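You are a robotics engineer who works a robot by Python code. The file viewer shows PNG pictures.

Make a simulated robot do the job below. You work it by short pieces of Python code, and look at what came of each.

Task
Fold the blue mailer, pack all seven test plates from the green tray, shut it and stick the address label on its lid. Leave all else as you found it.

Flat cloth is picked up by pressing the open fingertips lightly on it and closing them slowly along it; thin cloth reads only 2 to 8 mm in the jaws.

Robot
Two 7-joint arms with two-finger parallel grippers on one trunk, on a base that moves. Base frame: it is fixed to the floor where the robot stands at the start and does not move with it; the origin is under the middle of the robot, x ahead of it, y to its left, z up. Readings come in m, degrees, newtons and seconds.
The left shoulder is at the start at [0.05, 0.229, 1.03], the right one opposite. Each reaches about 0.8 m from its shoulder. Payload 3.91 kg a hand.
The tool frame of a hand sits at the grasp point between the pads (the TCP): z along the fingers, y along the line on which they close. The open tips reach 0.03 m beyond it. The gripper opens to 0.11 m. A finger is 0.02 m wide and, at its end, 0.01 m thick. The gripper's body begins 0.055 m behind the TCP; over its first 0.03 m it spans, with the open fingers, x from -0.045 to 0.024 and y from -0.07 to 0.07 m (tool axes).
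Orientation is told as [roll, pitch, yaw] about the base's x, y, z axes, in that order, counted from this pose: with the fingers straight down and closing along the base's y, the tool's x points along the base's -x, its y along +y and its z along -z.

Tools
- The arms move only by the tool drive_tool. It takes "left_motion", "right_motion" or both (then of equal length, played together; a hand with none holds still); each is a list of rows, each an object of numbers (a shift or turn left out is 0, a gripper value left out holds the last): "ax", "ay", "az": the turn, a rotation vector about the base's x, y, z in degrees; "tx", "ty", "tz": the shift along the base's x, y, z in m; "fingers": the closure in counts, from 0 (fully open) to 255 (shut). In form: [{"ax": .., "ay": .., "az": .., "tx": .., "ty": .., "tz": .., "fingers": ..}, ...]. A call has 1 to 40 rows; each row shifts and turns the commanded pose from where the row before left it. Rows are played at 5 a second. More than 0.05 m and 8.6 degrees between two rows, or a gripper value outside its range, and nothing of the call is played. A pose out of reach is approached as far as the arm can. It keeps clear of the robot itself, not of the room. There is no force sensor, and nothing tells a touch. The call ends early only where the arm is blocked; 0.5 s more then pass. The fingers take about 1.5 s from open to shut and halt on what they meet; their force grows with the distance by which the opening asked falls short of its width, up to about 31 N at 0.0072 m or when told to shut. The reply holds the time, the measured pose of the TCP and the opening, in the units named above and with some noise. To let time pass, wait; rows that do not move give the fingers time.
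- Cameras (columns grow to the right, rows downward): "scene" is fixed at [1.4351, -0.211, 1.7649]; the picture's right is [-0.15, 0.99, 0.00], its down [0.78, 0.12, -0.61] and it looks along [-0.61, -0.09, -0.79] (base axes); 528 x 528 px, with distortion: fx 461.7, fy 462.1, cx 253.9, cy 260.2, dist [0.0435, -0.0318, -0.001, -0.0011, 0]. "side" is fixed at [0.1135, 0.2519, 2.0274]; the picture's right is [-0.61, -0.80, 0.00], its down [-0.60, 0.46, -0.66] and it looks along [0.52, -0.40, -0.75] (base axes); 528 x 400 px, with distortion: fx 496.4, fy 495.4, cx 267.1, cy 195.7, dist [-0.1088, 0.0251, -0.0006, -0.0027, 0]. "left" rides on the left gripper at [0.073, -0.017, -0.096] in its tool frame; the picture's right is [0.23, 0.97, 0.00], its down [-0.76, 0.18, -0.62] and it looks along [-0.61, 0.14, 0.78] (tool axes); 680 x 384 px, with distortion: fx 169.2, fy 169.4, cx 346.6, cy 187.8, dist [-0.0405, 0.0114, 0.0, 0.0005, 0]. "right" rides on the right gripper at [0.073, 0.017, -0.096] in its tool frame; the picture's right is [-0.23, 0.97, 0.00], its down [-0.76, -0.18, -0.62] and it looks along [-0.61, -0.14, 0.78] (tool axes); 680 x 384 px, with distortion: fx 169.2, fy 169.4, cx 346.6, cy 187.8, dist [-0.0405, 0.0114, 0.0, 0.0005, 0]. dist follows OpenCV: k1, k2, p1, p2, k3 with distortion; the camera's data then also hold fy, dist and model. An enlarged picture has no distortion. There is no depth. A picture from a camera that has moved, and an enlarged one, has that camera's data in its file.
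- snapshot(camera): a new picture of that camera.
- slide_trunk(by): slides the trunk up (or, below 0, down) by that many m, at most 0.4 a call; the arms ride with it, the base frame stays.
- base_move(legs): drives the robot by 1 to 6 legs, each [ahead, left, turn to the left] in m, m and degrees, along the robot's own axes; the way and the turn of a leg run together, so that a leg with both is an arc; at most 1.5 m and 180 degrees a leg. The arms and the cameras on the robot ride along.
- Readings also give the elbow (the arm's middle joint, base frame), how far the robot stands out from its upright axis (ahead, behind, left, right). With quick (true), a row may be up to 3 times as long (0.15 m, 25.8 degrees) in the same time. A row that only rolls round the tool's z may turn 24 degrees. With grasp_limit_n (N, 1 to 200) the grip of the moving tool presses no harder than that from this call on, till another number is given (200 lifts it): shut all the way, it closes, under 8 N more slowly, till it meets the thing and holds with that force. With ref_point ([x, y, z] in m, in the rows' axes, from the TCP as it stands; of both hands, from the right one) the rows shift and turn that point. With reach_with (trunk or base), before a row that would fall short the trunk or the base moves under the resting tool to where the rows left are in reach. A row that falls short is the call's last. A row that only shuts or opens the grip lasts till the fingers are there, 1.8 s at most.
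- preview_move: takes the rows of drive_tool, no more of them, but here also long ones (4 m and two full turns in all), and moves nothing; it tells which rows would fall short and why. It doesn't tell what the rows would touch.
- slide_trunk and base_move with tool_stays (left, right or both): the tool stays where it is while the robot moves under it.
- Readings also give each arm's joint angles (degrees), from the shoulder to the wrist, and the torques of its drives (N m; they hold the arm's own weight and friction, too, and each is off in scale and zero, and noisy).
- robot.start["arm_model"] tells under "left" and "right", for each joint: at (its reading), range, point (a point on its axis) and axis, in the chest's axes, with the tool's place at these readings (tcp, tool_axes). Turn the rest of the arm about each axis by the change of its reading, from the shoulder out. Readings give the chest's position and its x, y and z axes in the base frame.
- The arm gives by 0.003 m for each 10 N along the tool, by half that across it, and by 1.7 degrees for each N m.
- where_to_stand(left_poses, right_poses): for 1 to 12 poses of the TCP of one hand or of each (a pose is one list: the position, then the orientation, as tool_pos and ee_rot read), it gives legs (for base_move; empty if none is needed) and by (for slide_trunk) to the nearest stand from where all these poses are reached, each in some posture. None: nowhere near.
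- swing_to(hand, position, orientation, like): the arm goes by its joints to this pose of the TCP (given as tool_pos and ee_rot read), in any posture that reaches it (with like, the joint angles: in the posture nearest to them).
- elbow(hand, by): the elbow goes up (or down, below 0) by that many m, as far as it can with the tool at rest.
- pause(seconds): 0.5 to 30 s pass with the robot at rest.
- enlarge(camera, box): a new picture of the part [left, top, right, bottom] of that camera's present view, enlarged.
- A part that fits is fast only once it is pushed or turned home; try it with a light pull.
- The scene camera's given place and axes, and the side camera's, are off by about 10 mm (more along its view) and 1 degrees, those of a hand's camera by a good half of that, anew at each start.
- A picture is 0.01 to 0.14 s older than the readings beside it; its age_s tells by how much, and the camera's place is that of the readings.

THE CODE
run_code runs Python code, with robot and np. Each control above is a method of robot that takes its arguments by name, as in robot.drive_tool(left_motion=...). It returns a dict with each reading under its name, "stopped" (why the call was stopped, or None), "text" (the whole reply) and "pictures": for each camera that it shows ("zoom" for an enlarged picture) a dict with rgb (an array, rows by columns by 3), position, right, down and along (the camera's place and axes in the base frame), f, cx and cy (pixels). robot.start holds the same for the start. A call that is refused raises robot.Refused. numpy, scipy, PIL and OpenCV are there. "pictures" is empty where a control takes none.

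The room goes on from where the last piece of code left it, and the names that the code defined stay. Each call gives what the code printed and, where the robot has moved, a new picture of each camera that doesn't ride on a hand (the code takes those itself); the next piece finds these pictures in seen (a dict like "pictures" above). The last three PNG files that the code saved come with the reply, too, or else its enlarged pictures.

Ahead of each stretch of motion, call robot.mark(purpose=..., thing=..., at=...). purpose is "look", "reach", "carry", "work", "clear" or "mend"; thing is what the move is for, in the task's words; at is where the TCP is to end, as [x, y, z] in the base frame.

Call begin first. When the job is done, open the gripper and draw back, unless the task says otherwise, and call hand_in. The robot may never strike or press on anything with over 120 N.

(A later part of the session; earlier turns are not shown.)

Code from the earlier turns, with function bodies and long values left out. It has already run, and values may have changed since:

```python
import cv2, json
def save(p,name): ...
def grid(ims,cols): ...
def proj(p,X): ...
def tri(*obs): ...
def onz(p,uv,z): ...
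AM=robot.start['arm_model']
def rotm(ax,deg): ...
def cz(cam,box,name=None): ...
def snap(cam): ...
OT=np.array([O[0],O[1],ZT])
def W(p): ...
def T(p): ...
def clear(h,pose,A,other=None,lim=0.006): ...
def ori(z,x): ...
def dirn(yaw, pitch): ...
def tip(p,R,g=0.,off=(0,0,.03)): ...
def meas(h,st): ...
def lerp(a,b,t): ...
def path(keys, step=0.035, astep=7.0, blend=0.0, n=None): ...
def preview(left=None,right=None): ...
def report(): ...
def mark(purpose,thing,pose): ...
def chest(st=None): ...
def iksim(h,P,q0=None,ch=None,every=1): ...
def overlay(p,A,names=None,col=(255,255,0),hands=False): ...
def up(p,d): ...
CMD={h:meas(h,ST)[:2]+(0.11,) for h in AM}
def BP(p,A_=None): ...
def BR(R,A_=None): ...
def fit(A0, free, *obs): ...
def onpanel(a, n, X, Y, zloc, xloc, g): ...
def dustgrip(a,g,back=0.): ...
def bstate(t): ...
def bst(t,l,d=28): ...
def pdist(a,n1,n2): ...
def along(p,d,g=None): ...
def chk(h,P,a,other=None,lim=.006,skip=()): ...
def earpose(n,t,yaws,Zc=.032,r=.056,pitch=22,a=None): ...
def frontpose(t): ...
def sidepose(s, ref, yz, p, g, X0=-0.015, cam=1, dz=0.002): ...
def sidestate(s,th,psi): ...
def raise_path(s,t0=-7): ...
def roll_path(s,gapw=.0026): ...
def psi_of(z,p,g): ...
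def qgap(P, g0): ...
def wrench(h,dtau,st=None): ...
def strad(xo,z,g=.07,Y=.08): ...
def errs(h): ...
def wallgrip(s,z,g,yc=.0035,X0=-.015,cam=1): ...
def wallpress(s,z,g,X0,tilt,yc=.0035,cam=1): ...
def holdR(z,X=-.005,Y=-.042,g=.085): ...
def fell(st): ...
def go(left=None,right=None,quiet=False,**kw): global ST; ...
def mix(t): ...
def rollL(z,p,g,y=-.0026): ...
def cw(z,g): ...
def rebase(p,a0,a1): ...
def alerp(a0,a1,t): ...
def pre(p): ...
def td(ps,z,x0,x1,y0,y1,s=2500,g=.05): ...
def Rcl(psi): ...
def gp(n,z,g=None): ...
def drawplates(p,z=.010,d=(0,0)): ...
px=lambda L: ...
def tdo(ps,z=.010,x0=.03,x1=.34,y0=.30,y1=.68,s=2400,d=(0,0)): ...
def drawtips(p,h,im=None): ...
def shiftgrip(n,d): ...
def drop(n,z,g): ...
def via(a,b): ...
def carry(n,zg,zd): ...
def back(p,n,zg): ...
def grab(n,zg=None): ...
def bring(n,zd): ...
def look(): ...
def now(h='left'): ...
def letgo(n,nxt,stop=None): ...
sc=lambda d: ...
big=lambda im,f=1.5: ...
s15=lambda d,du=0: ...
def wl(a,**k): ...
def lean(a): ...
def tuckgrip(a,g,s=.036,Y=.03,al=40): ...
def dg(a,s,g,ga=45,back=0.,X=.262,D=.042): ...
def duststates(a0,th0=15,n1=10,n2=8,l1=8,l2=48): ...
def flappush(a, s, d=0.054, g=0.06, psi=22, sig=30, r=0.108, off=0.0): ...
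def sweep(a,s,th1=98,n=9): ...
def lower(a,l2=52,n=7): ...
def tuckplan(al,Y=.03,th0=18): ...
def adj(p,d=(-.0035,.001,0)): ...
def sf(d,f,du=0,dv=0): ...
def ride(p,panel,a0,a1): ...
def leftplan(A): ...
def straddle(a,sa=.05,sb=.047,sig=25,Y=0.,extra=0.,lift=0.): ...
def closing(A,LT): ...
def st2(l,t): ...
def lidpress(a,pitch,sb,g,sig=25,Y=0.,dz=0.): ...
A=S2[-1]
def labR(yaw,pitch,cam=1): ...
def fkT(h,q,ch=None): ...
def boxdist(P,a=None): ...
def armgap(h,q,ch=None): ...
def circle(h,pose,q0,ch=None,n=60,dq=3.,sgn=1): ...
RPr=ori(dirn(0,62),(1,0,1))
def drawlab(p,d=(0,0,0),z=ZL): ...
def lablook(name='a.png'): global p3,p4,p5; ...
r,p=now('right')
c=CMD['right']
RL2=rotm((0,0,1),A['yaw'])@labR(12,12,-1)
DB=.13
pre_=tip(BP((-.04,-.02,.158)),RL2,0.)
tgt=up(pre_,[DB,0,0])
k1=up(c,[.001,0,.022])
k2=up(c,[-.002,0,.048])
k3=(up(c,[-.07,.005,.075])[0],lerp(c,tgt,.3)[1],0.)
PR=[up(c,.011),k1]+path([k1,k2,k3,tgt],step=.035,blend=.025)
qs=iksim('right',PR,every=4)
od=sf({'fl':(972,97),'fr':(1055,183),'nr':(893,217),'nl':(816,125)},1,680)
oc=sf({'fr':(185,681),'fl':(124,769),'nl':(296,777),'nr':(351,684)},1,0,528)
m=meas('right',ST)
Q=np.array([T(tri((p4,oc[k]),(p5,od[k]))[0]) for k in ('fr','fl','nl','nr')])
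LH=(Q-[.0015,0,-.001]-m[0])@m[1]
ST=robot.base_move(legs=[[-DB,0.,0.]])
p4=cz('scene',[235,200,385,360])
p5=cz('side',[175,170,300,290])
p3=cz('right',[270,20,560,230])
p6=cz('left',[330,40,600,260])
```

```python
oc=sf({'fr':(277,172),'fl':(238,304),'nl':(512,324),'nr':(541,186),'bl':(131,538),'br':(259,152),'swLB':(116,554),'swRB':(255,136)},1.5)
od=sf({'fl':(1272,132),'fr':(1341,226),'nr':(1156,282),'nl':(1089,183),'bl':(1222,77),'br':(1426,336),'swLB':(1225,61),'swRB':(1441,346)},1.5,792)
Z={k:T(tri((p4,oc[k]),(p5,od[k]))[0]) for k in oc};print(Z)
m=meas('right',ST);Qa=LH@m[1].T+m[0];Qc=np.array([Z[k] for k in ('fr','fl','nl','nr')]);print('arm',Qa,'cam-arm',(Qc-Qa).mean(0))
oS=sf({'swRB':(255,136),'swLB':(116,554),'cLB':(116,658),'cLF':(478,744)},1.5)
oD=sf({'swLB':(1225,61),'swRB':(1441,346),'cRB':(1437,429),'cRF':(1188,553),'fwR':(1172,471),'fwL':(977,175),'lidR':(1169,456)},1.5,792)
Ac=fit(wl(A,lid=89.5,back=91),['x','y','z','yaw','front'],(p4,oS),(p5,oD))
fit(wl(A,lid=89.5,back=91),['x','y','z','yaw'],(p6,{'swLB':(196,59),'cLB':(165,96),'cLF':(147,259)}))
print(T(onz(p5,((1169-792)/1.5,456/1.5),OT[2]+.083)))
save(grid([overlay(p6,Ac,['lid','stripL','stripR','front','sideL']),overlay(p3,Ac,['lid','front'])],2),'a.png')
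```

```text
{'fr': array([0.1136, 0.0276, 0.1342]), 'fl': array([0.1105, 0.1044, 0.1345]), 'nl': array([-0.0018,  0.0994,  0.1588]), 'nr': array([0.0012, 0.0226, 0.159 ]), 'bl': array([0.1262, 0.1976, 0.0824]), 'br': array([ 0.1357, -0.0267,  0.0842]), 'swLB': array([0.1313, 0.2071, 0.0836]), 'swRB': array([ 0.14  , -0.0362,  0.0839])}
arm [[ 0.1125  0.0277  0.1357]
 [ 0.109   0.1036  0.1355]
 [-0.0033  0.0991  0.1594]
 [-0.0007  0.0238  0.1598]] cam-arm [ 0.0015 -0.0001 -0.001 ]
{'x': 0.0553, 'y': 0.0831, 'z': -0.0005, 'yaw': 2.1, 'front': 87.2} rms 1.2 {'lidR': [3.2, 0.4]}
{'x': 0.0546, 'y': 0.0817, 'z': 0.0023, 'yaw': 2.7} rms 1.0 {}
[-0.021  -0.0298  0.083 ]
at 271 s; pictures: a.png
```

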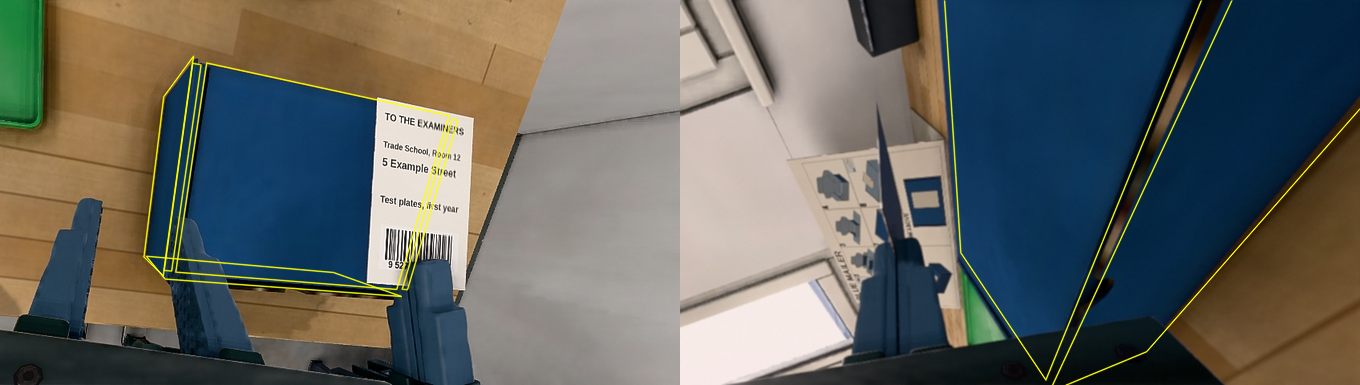

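```python
A=wl(Ac,x=.054,y=.083,z=.0005,yaw=2.2,lid=89.5,back=91,tuck=86)
def lidz(X): return .0848+.012*X
m=CMD['right'];Qa=LH@m[1].T+m[0]
ex=(Qa[0]+Qa[1]-Qa[2]-Qa[3]);ex/=np.linalg.norm(ex);ey=(Qa[1]+Qa[2]-Qa[0]-Qa[3]);ey-=ex*(ey@ex);ey/=np.linalg.norm(ey)
Rn=np.c_[ex,ey,np.cross(ex,ey)];Rt=BR(rotm((0,1,0),7.));dR=Rt@Rn.T
far=(Qa[0]+Qa[1])/2;fart=BP((.0578,-.02,lidz(.058)+.0006))
place=(fart+dR@(m[0]-far),dR@m[1],0.)
print(place[0],clear('right',place,A,lim=.02))
RPb=BR(RPr)
def Lpress(X,dz,Y=-.02,g=.034): return tip(BP((X+.008,Y,lidz(X)+.004+dz)),RPb,g)
l1=Lpress(.047,.012)
PL=path([CMD['left'],up(Lpress(.04,.06,Y=.06),0),Lpress(.047,.035),l1],step=.035,blend=.025)
PR=path([m,up(place,.012)],n=len(PL)-2)+[up(place,.004),place]
chk('left',PL,A,other=place,lim=.02);chk('left',PL[:3],A,other=m,lim=.02);preview(left=PL,right=PR)
go(left=PL,right=PR)
def lab2():
    global p3,p4,p5,p6
    p3=cz('right',[280,30,460,220]);p6=cz('left',[260,110,440,240]);p5=cz('side',[190,185,290,270]);p4=cz('scene',[250,215,370,335])
    save(grid([p3['rgb'],p6['rgb'],p5['rgb'],p4['rgb']],2),'a.png')
lab2()
```

```text
[-0.0142  0.054   0.1017] {'tip+:front': 14.1, 'fing+:front': 6.2, 'tip+:lid': 4.5, 'fing+:lid': 4.4, 'tip-:lid': 14.3, 'fing-:lid': 18.0, 'tip+:tuck': 9.8, 'fing+:tuck': 5.2, 'tip-:tuck': 19.5, 'fing-:tuck': 19.2}
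left 7 rows; closest {'tip+:lid': (12.5, 6), 'tip-:lid': (12.5, 6)}
left 3 rows; closest {}
left 7 every row is in reach
right 7 every row is in reach
left tcp [0.0954 0.0648 0.1286] err mm [-0.2  0.3  0.8] rot [-0.   0.2  0.3] gap 0.034 q [69.1, -5.1, -68.0, 60.3, -144.5, 85.2, 60.5]
right tcp [-0.0142  0.054   0.1029] err mm [-0.1  0.   1.2] rot [ 0.3  0.2 -0.2] gap 0.0 q [69.6, 33.8, -116.3, 114.2, -32.8, -75.5, 25.8]
at 273 s; pictures: scene, side, a.png
```

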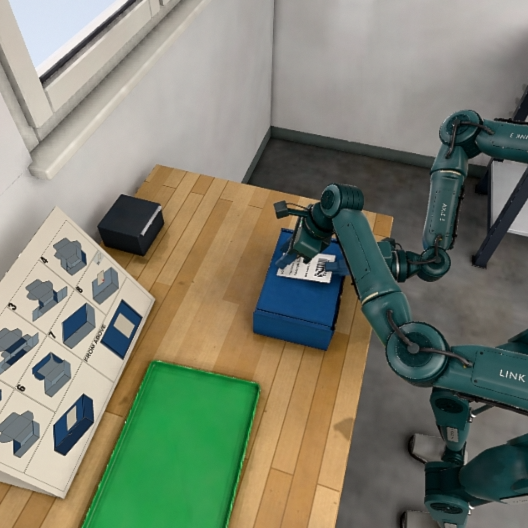

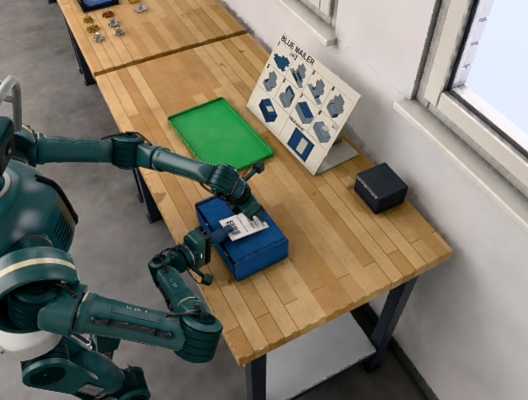

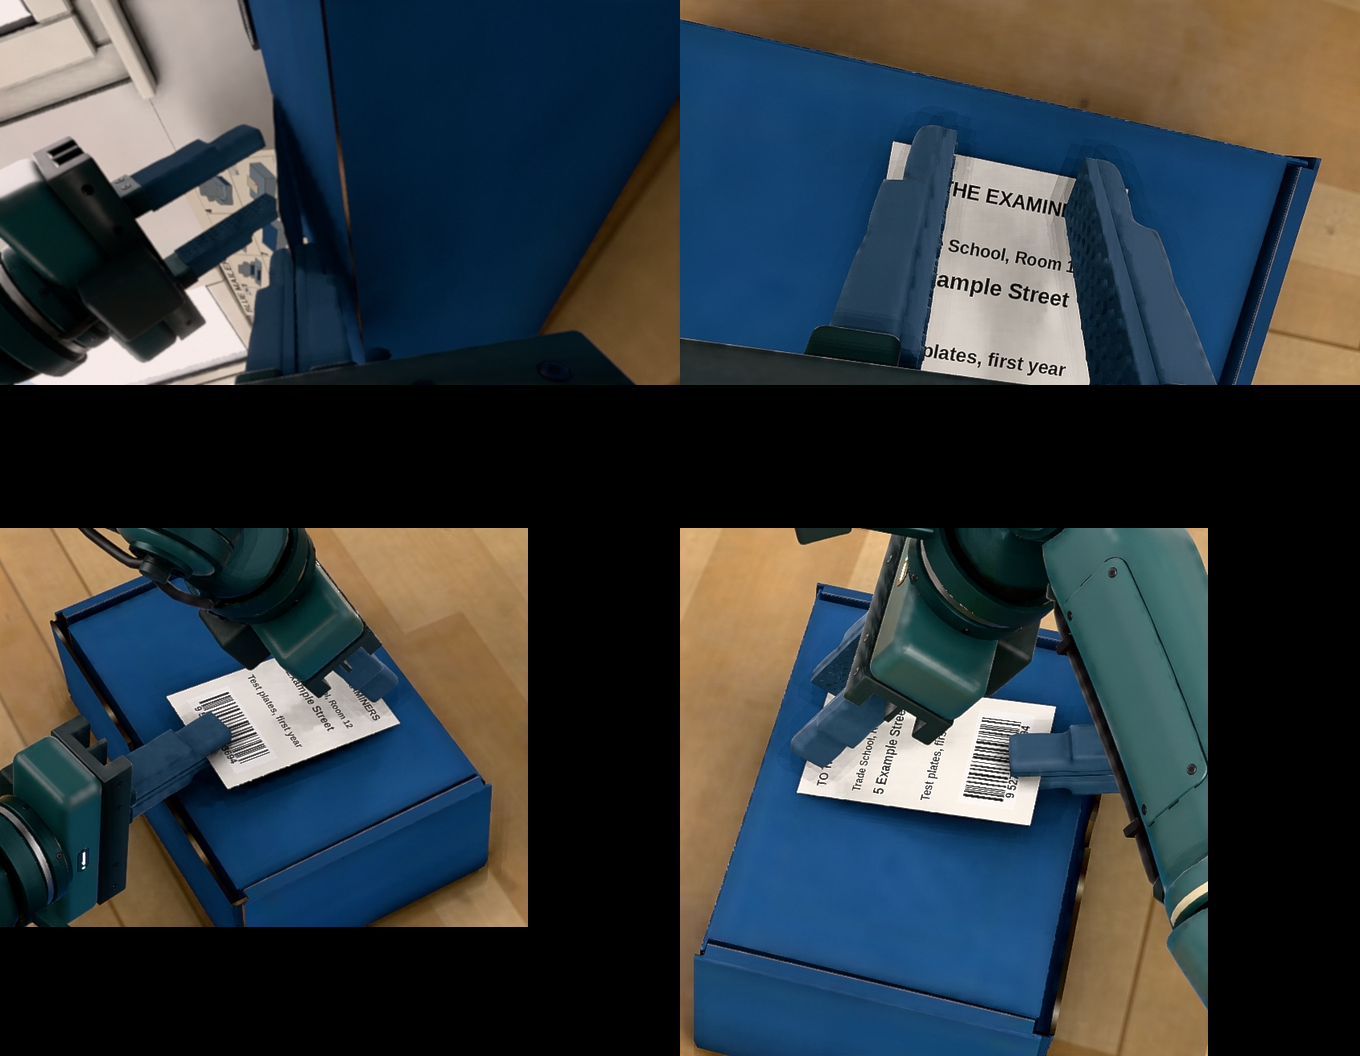

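```python
z3=cz('right',[315,60,415,180]);im=z3['rgb'].astype(float);im=np.clip(255*(im/255)**.6*1.1,0,255).astype(np.uint8)
r,p=now('right');m=meas('right',ST);cur=T(p['position'])-m[1]@np.array([.073,.017,-.096]);print(cur-CMD['right'][0])
ov=im.copy()
for Qs,col in ((LH@m[1].T+cur,(255,0,255)),(np.array([BP((x,y,lidz(x))) for x,y in ((.078,-.111),(.078,.111),(-.078,.111),(-.078,-.111))]),(255,255,0))):
    Qs=np.concatenate([np.linspace(a,b,8) for a,b in zip(Qs,np.roll(Qs,-1,0))]);cv2.polylines(ov,[np.round(proj(z3,np.array([W(q) for q in Qs]))*16).astype(np.int32)],True,col,1,cv2.LINE_AA,4)
save(grid([big(im,1.3),big(ov,1.3)],2),'a.png')
```

```text
[-0.0002  0.0004  0.0017]
at 273 s; pictures: a.png
```

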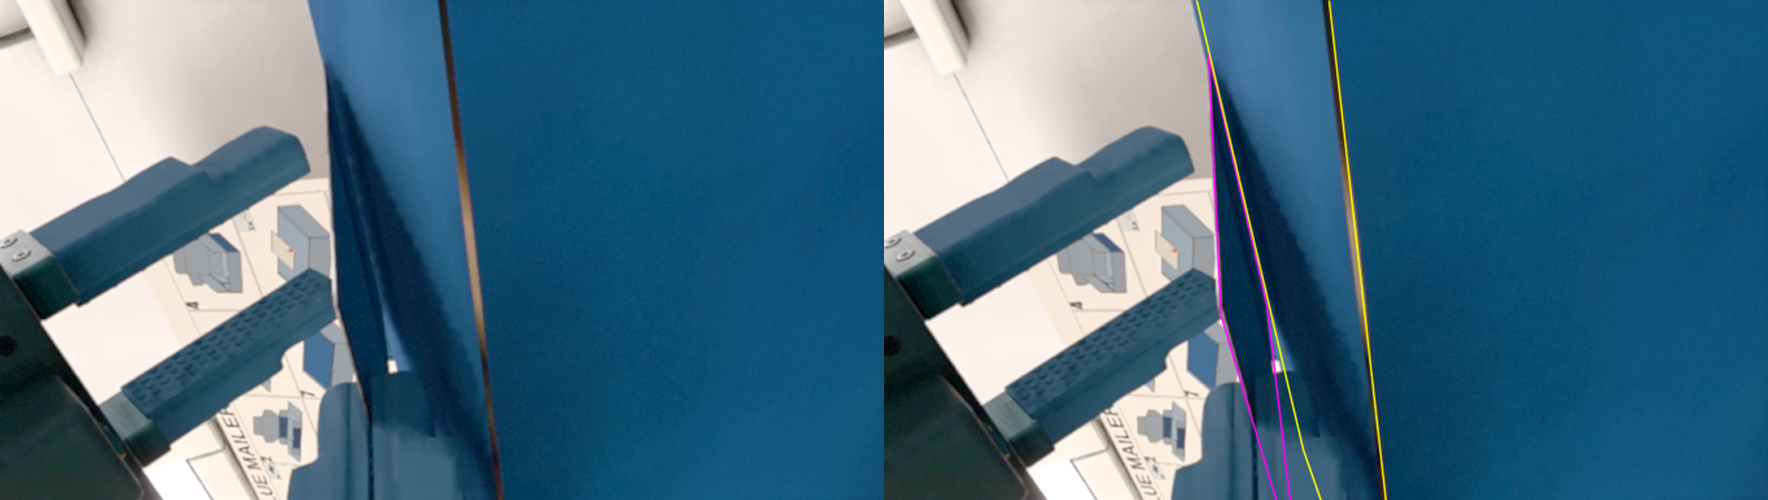

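```python
r1=up(place,-.0022);l2=Lpress(.047,-.001)
mark('work','address label',l2)
go(left=[Lpress(.047,.005),l2,l2],right=[r1,r1,r1]);print(errs('left'),errs('right'))
ro=(r1[0]+[0,0,.0035],r1[1],.008);ex=BR(np.eye(3))[:,0]
PR=[ro,up(ro,-ex*.01),up(ro,-ex*.024),up(ro,-ex*.045+[0,0,.002])]
mark('clear','address label',PR[-1]);preview(right=PR)
go(right=PR);print(errs('left'),errs('right'))
lab2()
```

```text
left tcp [0.0945 0.0648 0.1191] err mm [-1.1  0.2  4.3] rot [ 0.  -0.2  0.3] gap 0.0339 q [69.6, -4.6, -70.7, 60.3, -143.0, 83.5, 62.0]
right tcp [-0.0147  0.053   0.1011] err mm [-0.5 -1.   1.6] rot [ 0.2  0.  -0.3] gap 0.0 q [69.6, 33.7, -116.2, 114.1, -32.8, -75.8, 25.5]
(array([-1.1021,  0.2534,  4.2505]), -0.10000000000000286) (array([-0.5404, -0.947 ,  1.6079]), 0.0)
right 4 every row is in reach
left tcp [0.0949 0.0646 0.1178] err mm [-0.8  0.1  3. ] rot [-0.   0.2  0.3] gap 0.034 q [69.4, -4.6, -70.8, 60.1, -142.9, 83.3, 62.0]
right tcp [-0.0577  0.0527  0.1065] err mm [1.5 0.5 1.5] rot [ 0.1 -0.2  0.1] gap 0.0082 q [67.6, 35.1, -118.2, 121.4, -35.8, -82.1, 23.1]
(array([-0.7799,  0.0916,  2.9505]), 0.0) (array([1.4715, 0.4054, 1.5079]), 0.2000000000000005)
at 276 s; pictures: scene, side, a.png
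```

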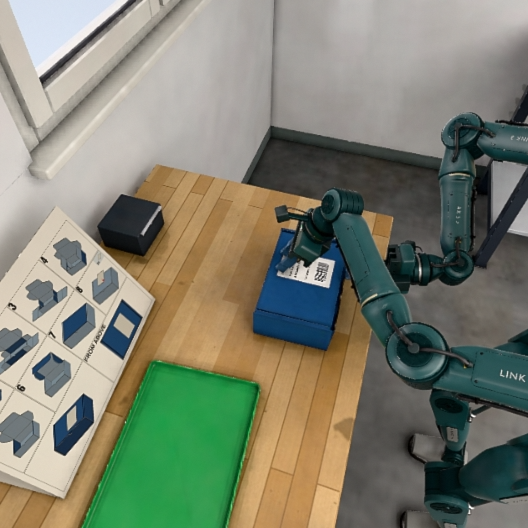

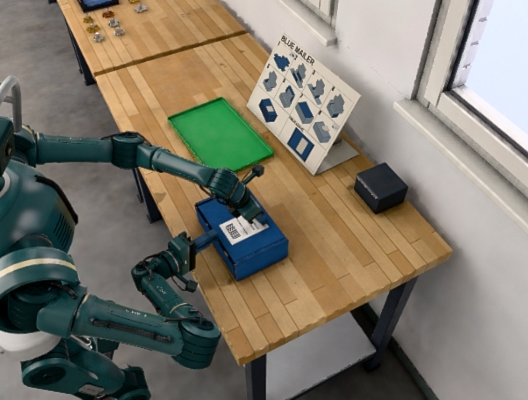

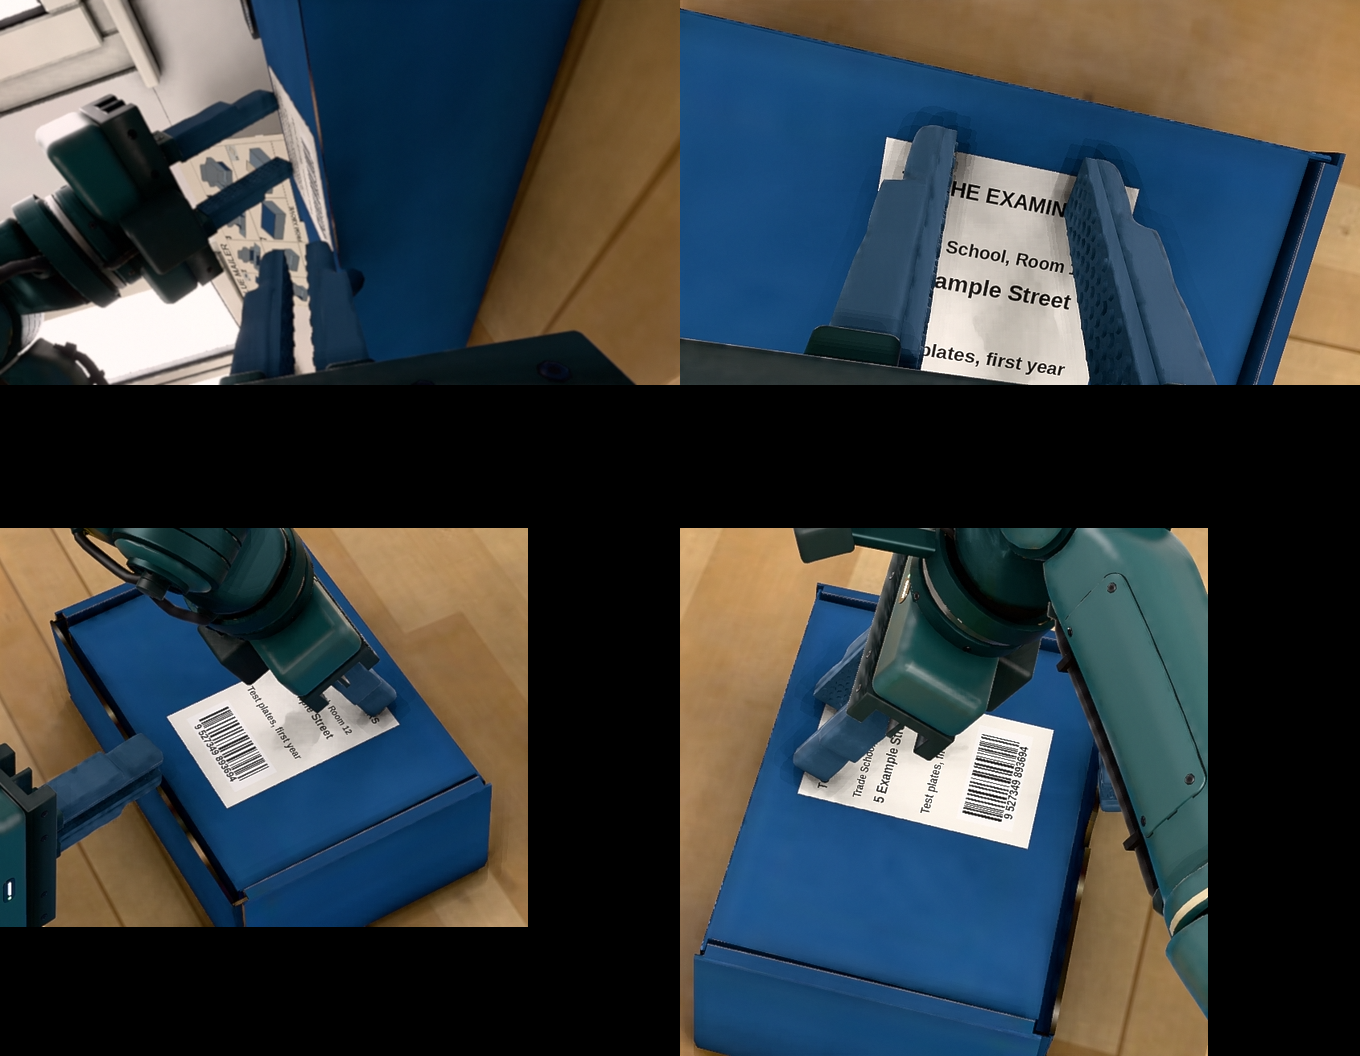

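```python
c=CMD['right'];Rr=(np.array([-.075,-.135,.17]),rotm((0,0,1),-6)@c[1],.09)
PR=qgap(path([c,up(c,[-.018,-.03,.012])[:2]+(.02,),Rr],step=.042,blend=.02),c[2])
chk('right',PR,A,other=CMD['left'],lim=.02);preview(right=PR)
PL=[Lpress(x,-.0008) for x in np.linspace(.047,.017,len(PR)+1)[1:]]
mark('work','address label',Lpress(-.046,0))
before=(p5['rgb'].copy(),p4['rgb'].copy())
go(left=PL,right=PR);print(errs('left'))
p5=cz('side',[190,185,290,270]);p4=cz('scene',[250,215,370,335])
save(grid([before[0],p5['rgb'],before[1],p4['rgb']],2),'a.png')
```

```text
right 6 rows; closest {}
right 6 every row is in reach
left tcp [0.0662 0.0631 0.1172] err mm [ 0.6 -0.3  2.5] rot [-0.2 -0.5  0.3] gap 0.034 q [67.5, -1.9, -71.8, 69.4, -144.2, 87.3, 66.7]
right tcp [-0.0768 -0.1357  0.1717] err mm [-1.8 -0.7  1.7] rot [ 0.3 -0.3 -0. ] gap 0.0903 q [80.2, 78.2, -123.9, 137.6, -44.0, -59.9, 28.0]
(array([ 0.5549, -0.3174,  2.5105]), 0.0)
at 277 s; pictures: scene, side, a.png
```

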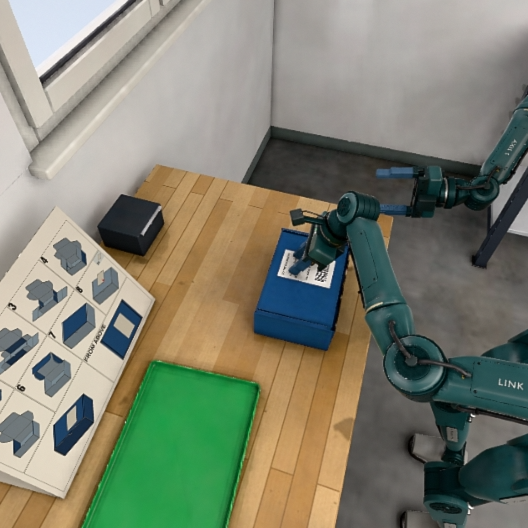

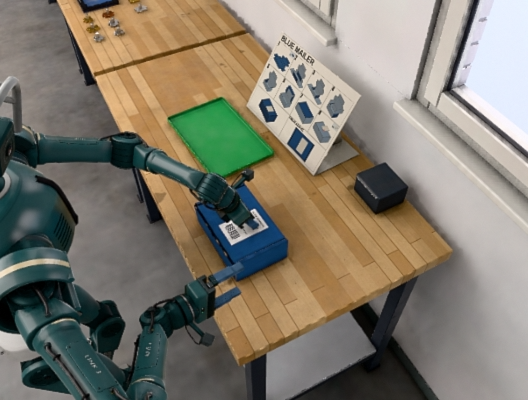

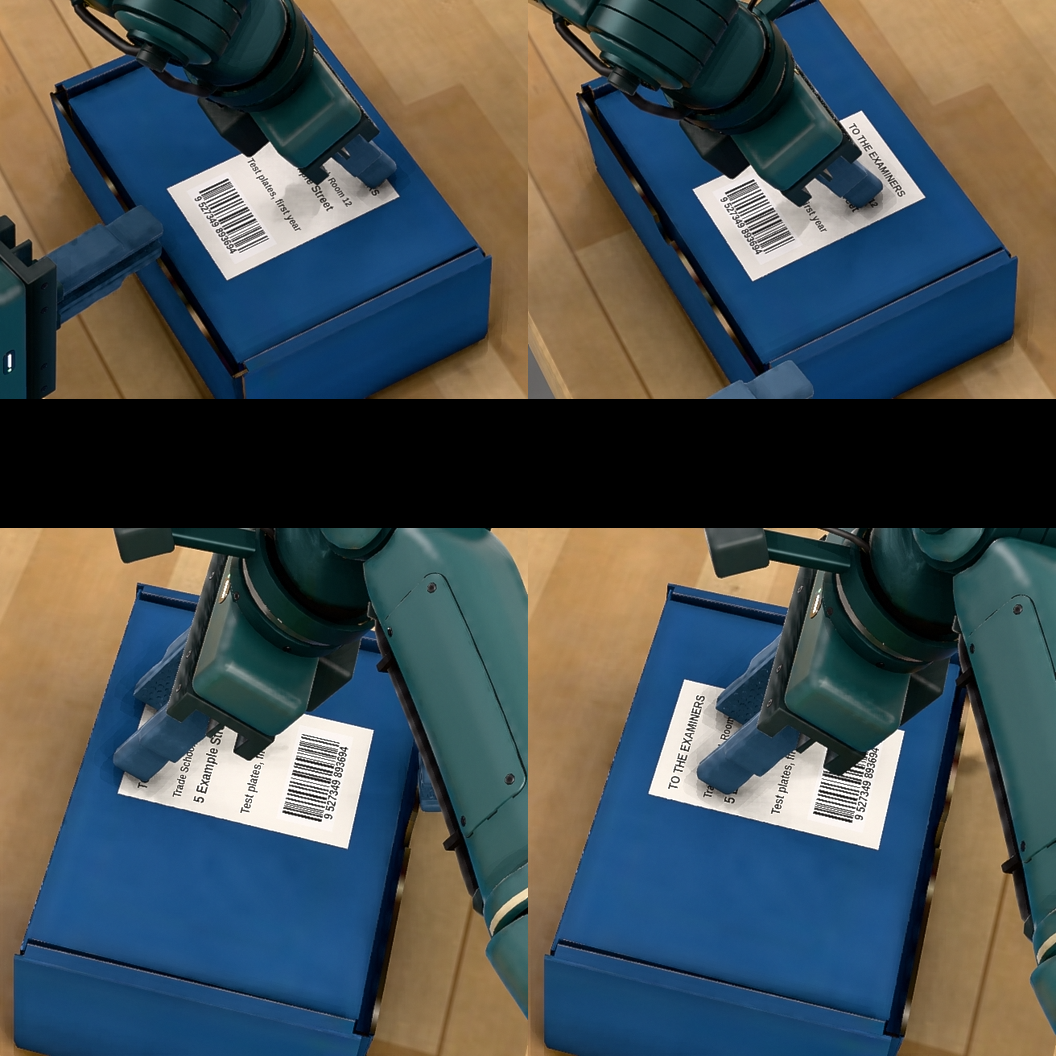

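```python
PL=[Lpress(x,dz) for x,dz in zip(np.linspace(.017,-.047,8)[1:],[-.0018,-.0024,-.0024,-.0024,-.0024,-.0024,-.0024])]
preview(left=PL)
before=(p5['rgb'].copy(),p4['rgb'].copy())
go(left=PL);print(errs('left'))
p5=cz('side',[190,185,290,270]);p4=cz('scene',[250,215,370,335])
save(grid([before[0],p5['rgb'],before[1],p4['rgb']],2),'a.png')
```

```text
left 7 every row is in reach
left tcp [0.003  0.0605 0.1158] err mm [ 1.2 -0.5  3.5] rot [-0.2 -0.5  0.3] gap 0.034 q [66.4, 2.0, -76.5, 85.4, -143.1, 94.1, 77.4]
right tcp [-0.0768 -0.1356  0.1715] err mm [-1.8 -0.6  1.5] rot [ 0.2 -0.1 -0. ] gap 0.0903 q [80.2, 78.1, -123.9, 137.6, -44.0, -60.1, 28.0]
(array([ 1.2098, -0.5668,  3.4785]), 0.0)
at 279 s; pictures: scene, side, a.png
```

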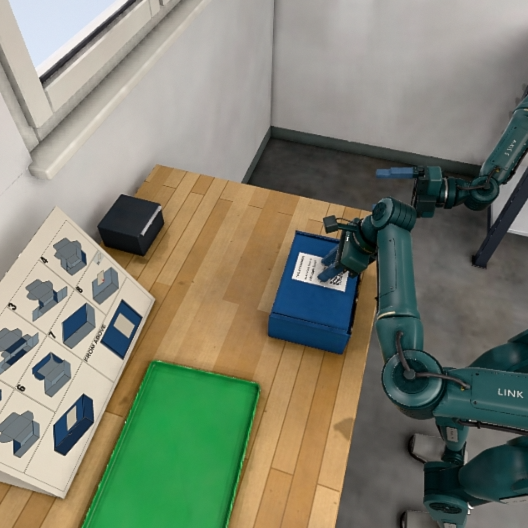

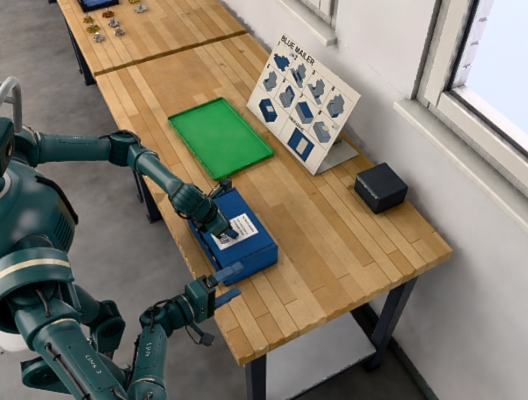

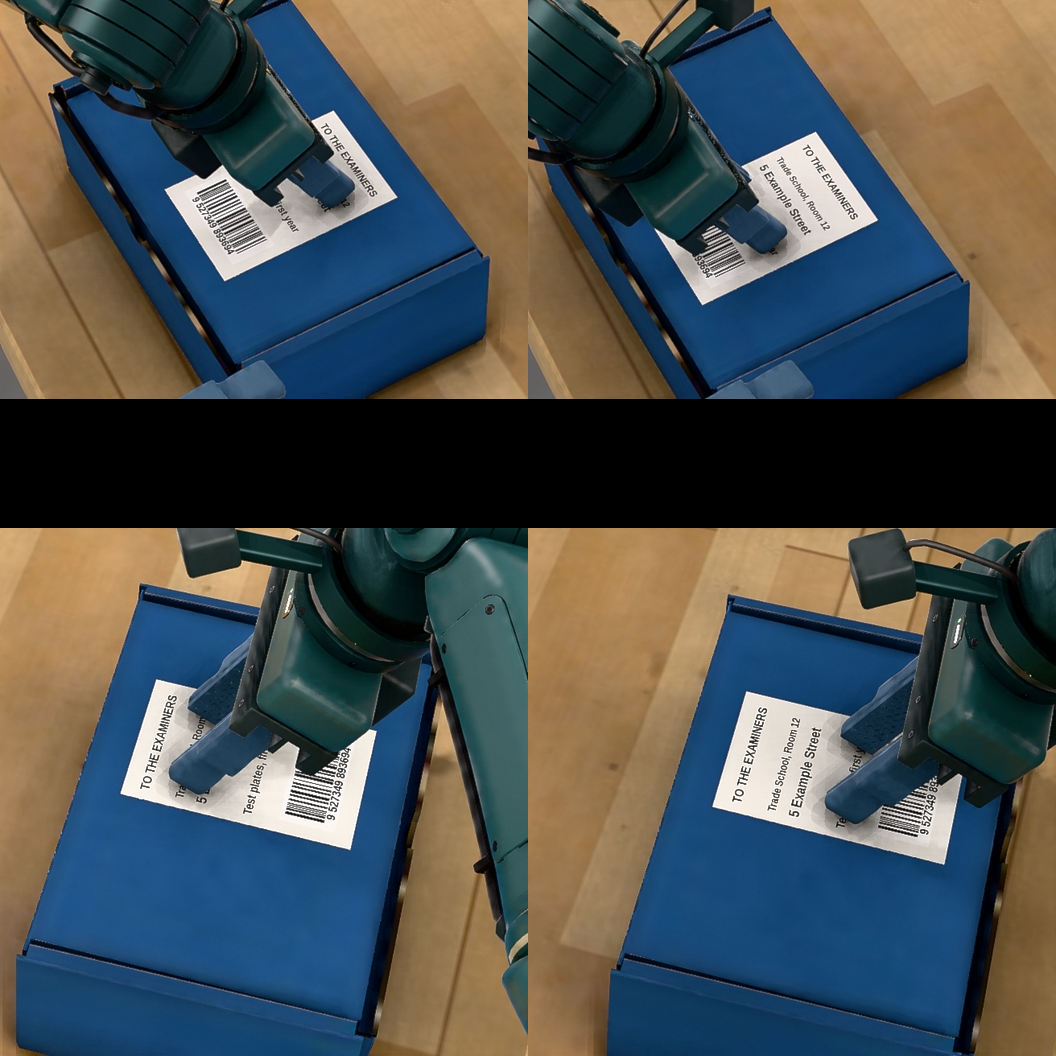

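```python
oS=sf({'swRB':(727,596),'swLB':(611,967)},1,528,528);oD=sf({'swLB':(769,7),'swRB':(970,282),'cRB':(967,362)},1,528)
An=fit(Ac,['x','y','yaw'],(p4,oS),(p5,oD));A=wl(A,x=An['x']-.0013,y=An['y'],yaw=An['yaw'])
c=CMD['left'];d1=Lpress(-.046,-.0025)
PL=[up(c,.009),lerp(up(c,.014),up(d1,.014),.5),up(d1,.009),d1,d1,d1]
Lr=tip((-.045,.30,.21),ori(dirn(-8,58),(1,0,1)),.09)
PC_=qgap(path([d1,up(d1,.04),Lr],step=.04,blend=.025),.034);PC_[0]=PC_[0][:2]+(.034,)
chk('left',PC_,A,other=CMD['right'],lim=.02);preview(left=PL+PC_)
mark('work','address label',d1)
go(left=PL);print(errs('left'))
mark('clear','mailer',Lr)
go(left=PC_)
p4=cz('scene',[250,215,385,365]);p5=cz('side',[170,175,295,295])
save(grid([big(p4['rgb'],1.5),big(p5['rgb'],1.5)],2),'a.png')
```

```text
{'x': 0.0219, 'y': 0.0804, 'yaw': 1.9} rms 0.8 {}
left 8 rows; closest {}
left 14 every row is in reach
left tcp [-0.0323  0.0571  0.1147] err mm [-1.5 -1.6  2.5] rot [-0.1 -0.3  0.4] gap 0.034 q [69.9, 3.5, -83.4, 92.2, -138.2, 94.5, 86.5]
right tcp [-0.0766 -0.1358  0.1714] err mm [-1.6 -0.8  1.4] rot [ 0.2 -0.1 -0. ] gap 0.0903 q [79.8, 77.8, -124.1, 137.2, -44.5, -60.3, 28.4]
(array([-1.5108, -1.5462,  2.4665]), 0.0)
left tcp [-0.0607  0.3024  0.2348] err mm [ 0.1  0.2 -0.6] rot [0.1 0.  0.3] gap 0.0905 q [72.8, 52.8, -63.4, 129.8, -119.0, 92.1, 67.7]
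right tcp [-0.0764 -0.1359  0.1712] err mm [-1.4 -0.9  1.2] rot [ 0.2 -0.1 -0. ] gap 0.0903 q [79.8, 77.8, -124.1, 137.2, -44.5, -60.3, 28.4]
at 283 s; pictures: scene, side, a.png
```

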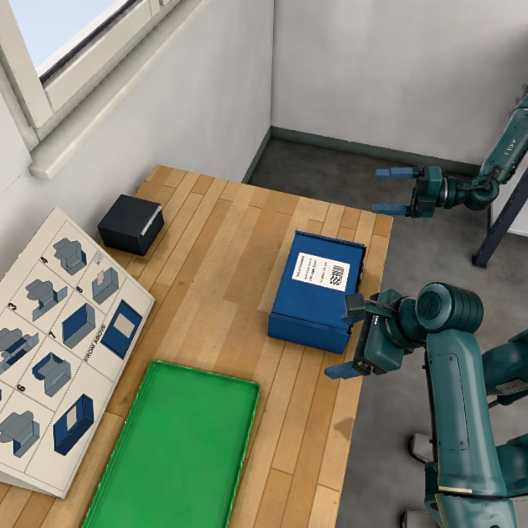

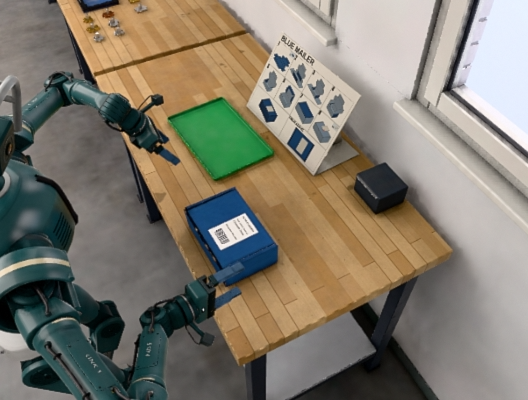

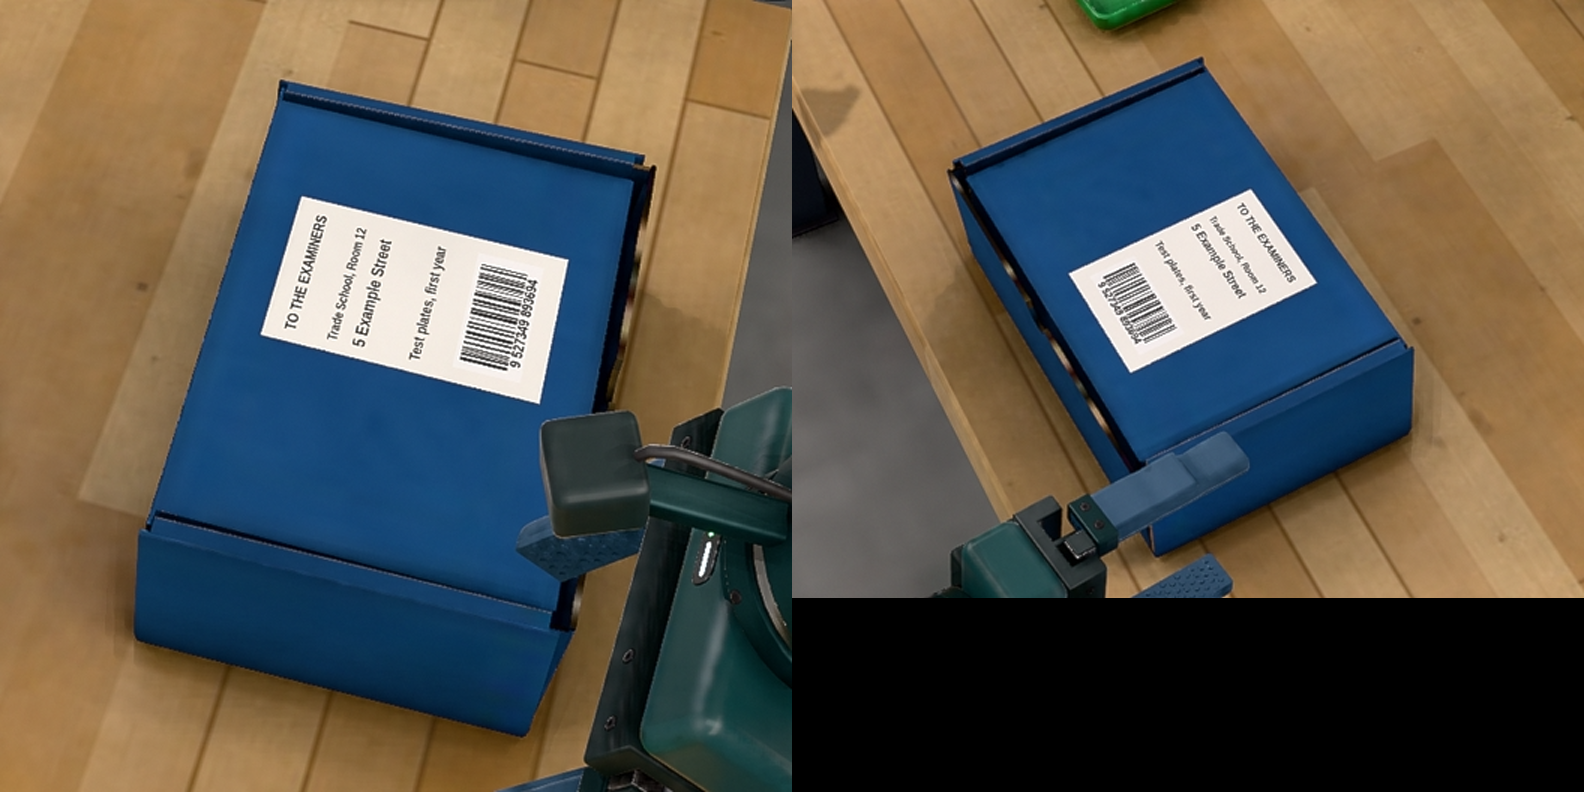

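```python
oc=sf({'fr':(301,197),'fl':(260,336),'nl':(540,403),'nr':(569,260),'swLB':(141,530),'swRB':(281,80),'fwR':(655,168)},1.5)
od=sf({'fl':(1251,189),'fr':(1317,284),'nr':(1131,372),'nl':(1068,272),'swLB':(1202,58),'swRB':(1413,348)},1.5,792)
for k in od: print(k,BR(np.eye(3),An).T@(T(tri((p4,oc[k]),(p5,od[k]))[0])-BP((0,0,0),An)))
ST=robot.pause(seconds=3)
q4=cz('scene',[250,215,385,365]);print('change in 3 s',np.abs(cv2.GaussianBlur(q4['rgb'],(7,7),0).astype(int)-cv2.GaussianBlur(p4['rgb'],(7,7),0)).mean())
s0=robot.start['pictures'];a,b=snap('scene'),snap('side')
save(grid([s0['scene']['rgb'],a['rgb'],s0['side']['rgb'],b['rgb']],2),'a.png')
save(grid([q4['rgb'],cz('right',[130,60,420,330])['rgb']],2),'b.png')
```

```text
fl [0.0573 0.0191 0.0837]
fr [ 0.0569 -0.0579  0.0835]
nr [-0.058  -0.0574  0.0809]
nl [-0.0579  0.0194  0.0817]
swLB [0.0804 0.1221 0.0833]
swRB [ 0.0801 -0.1214  0.0839]
change in 3 s 0.4477432946893174
at 286 s; pictures: scene, side, a.png, b.png
```

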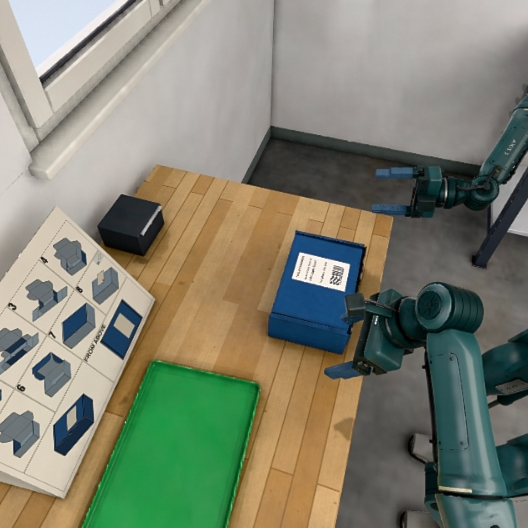

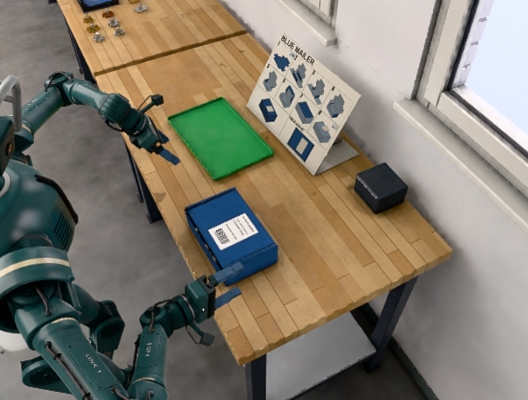

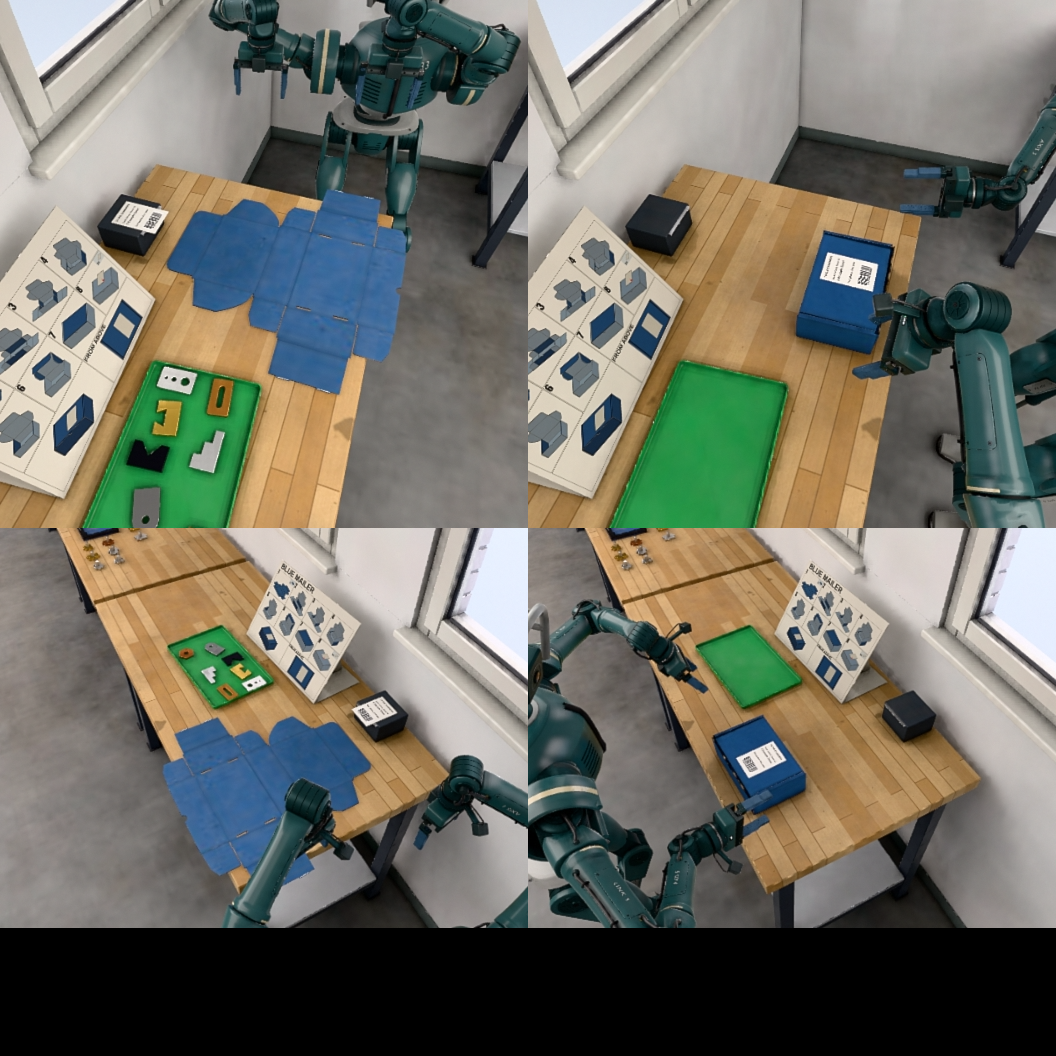

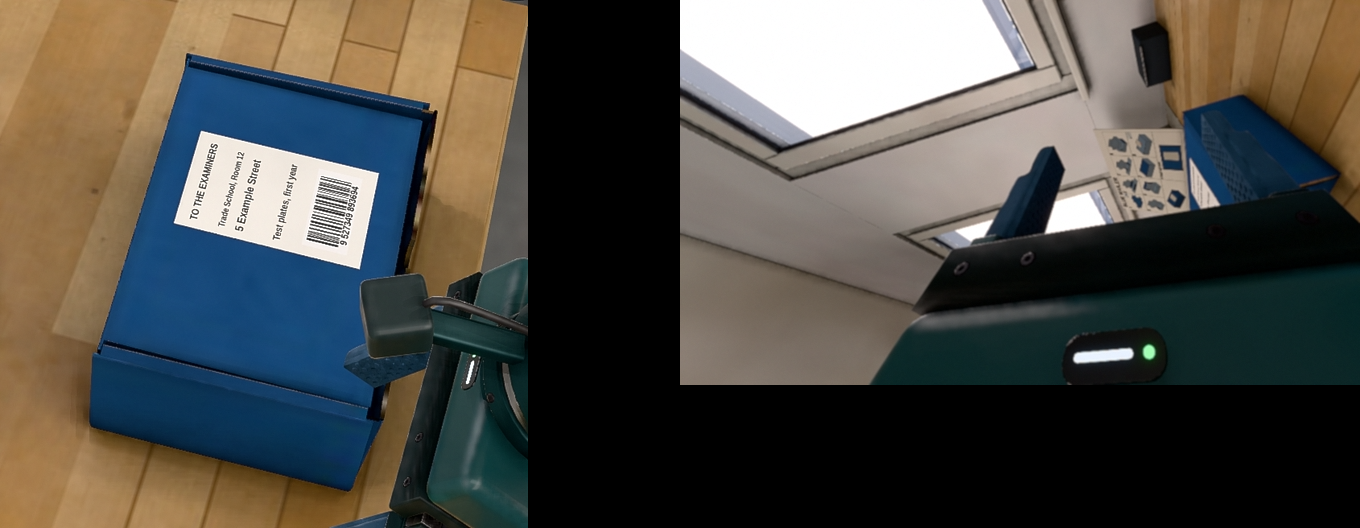

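Request:
hand_in()

```text
Handed in.
```

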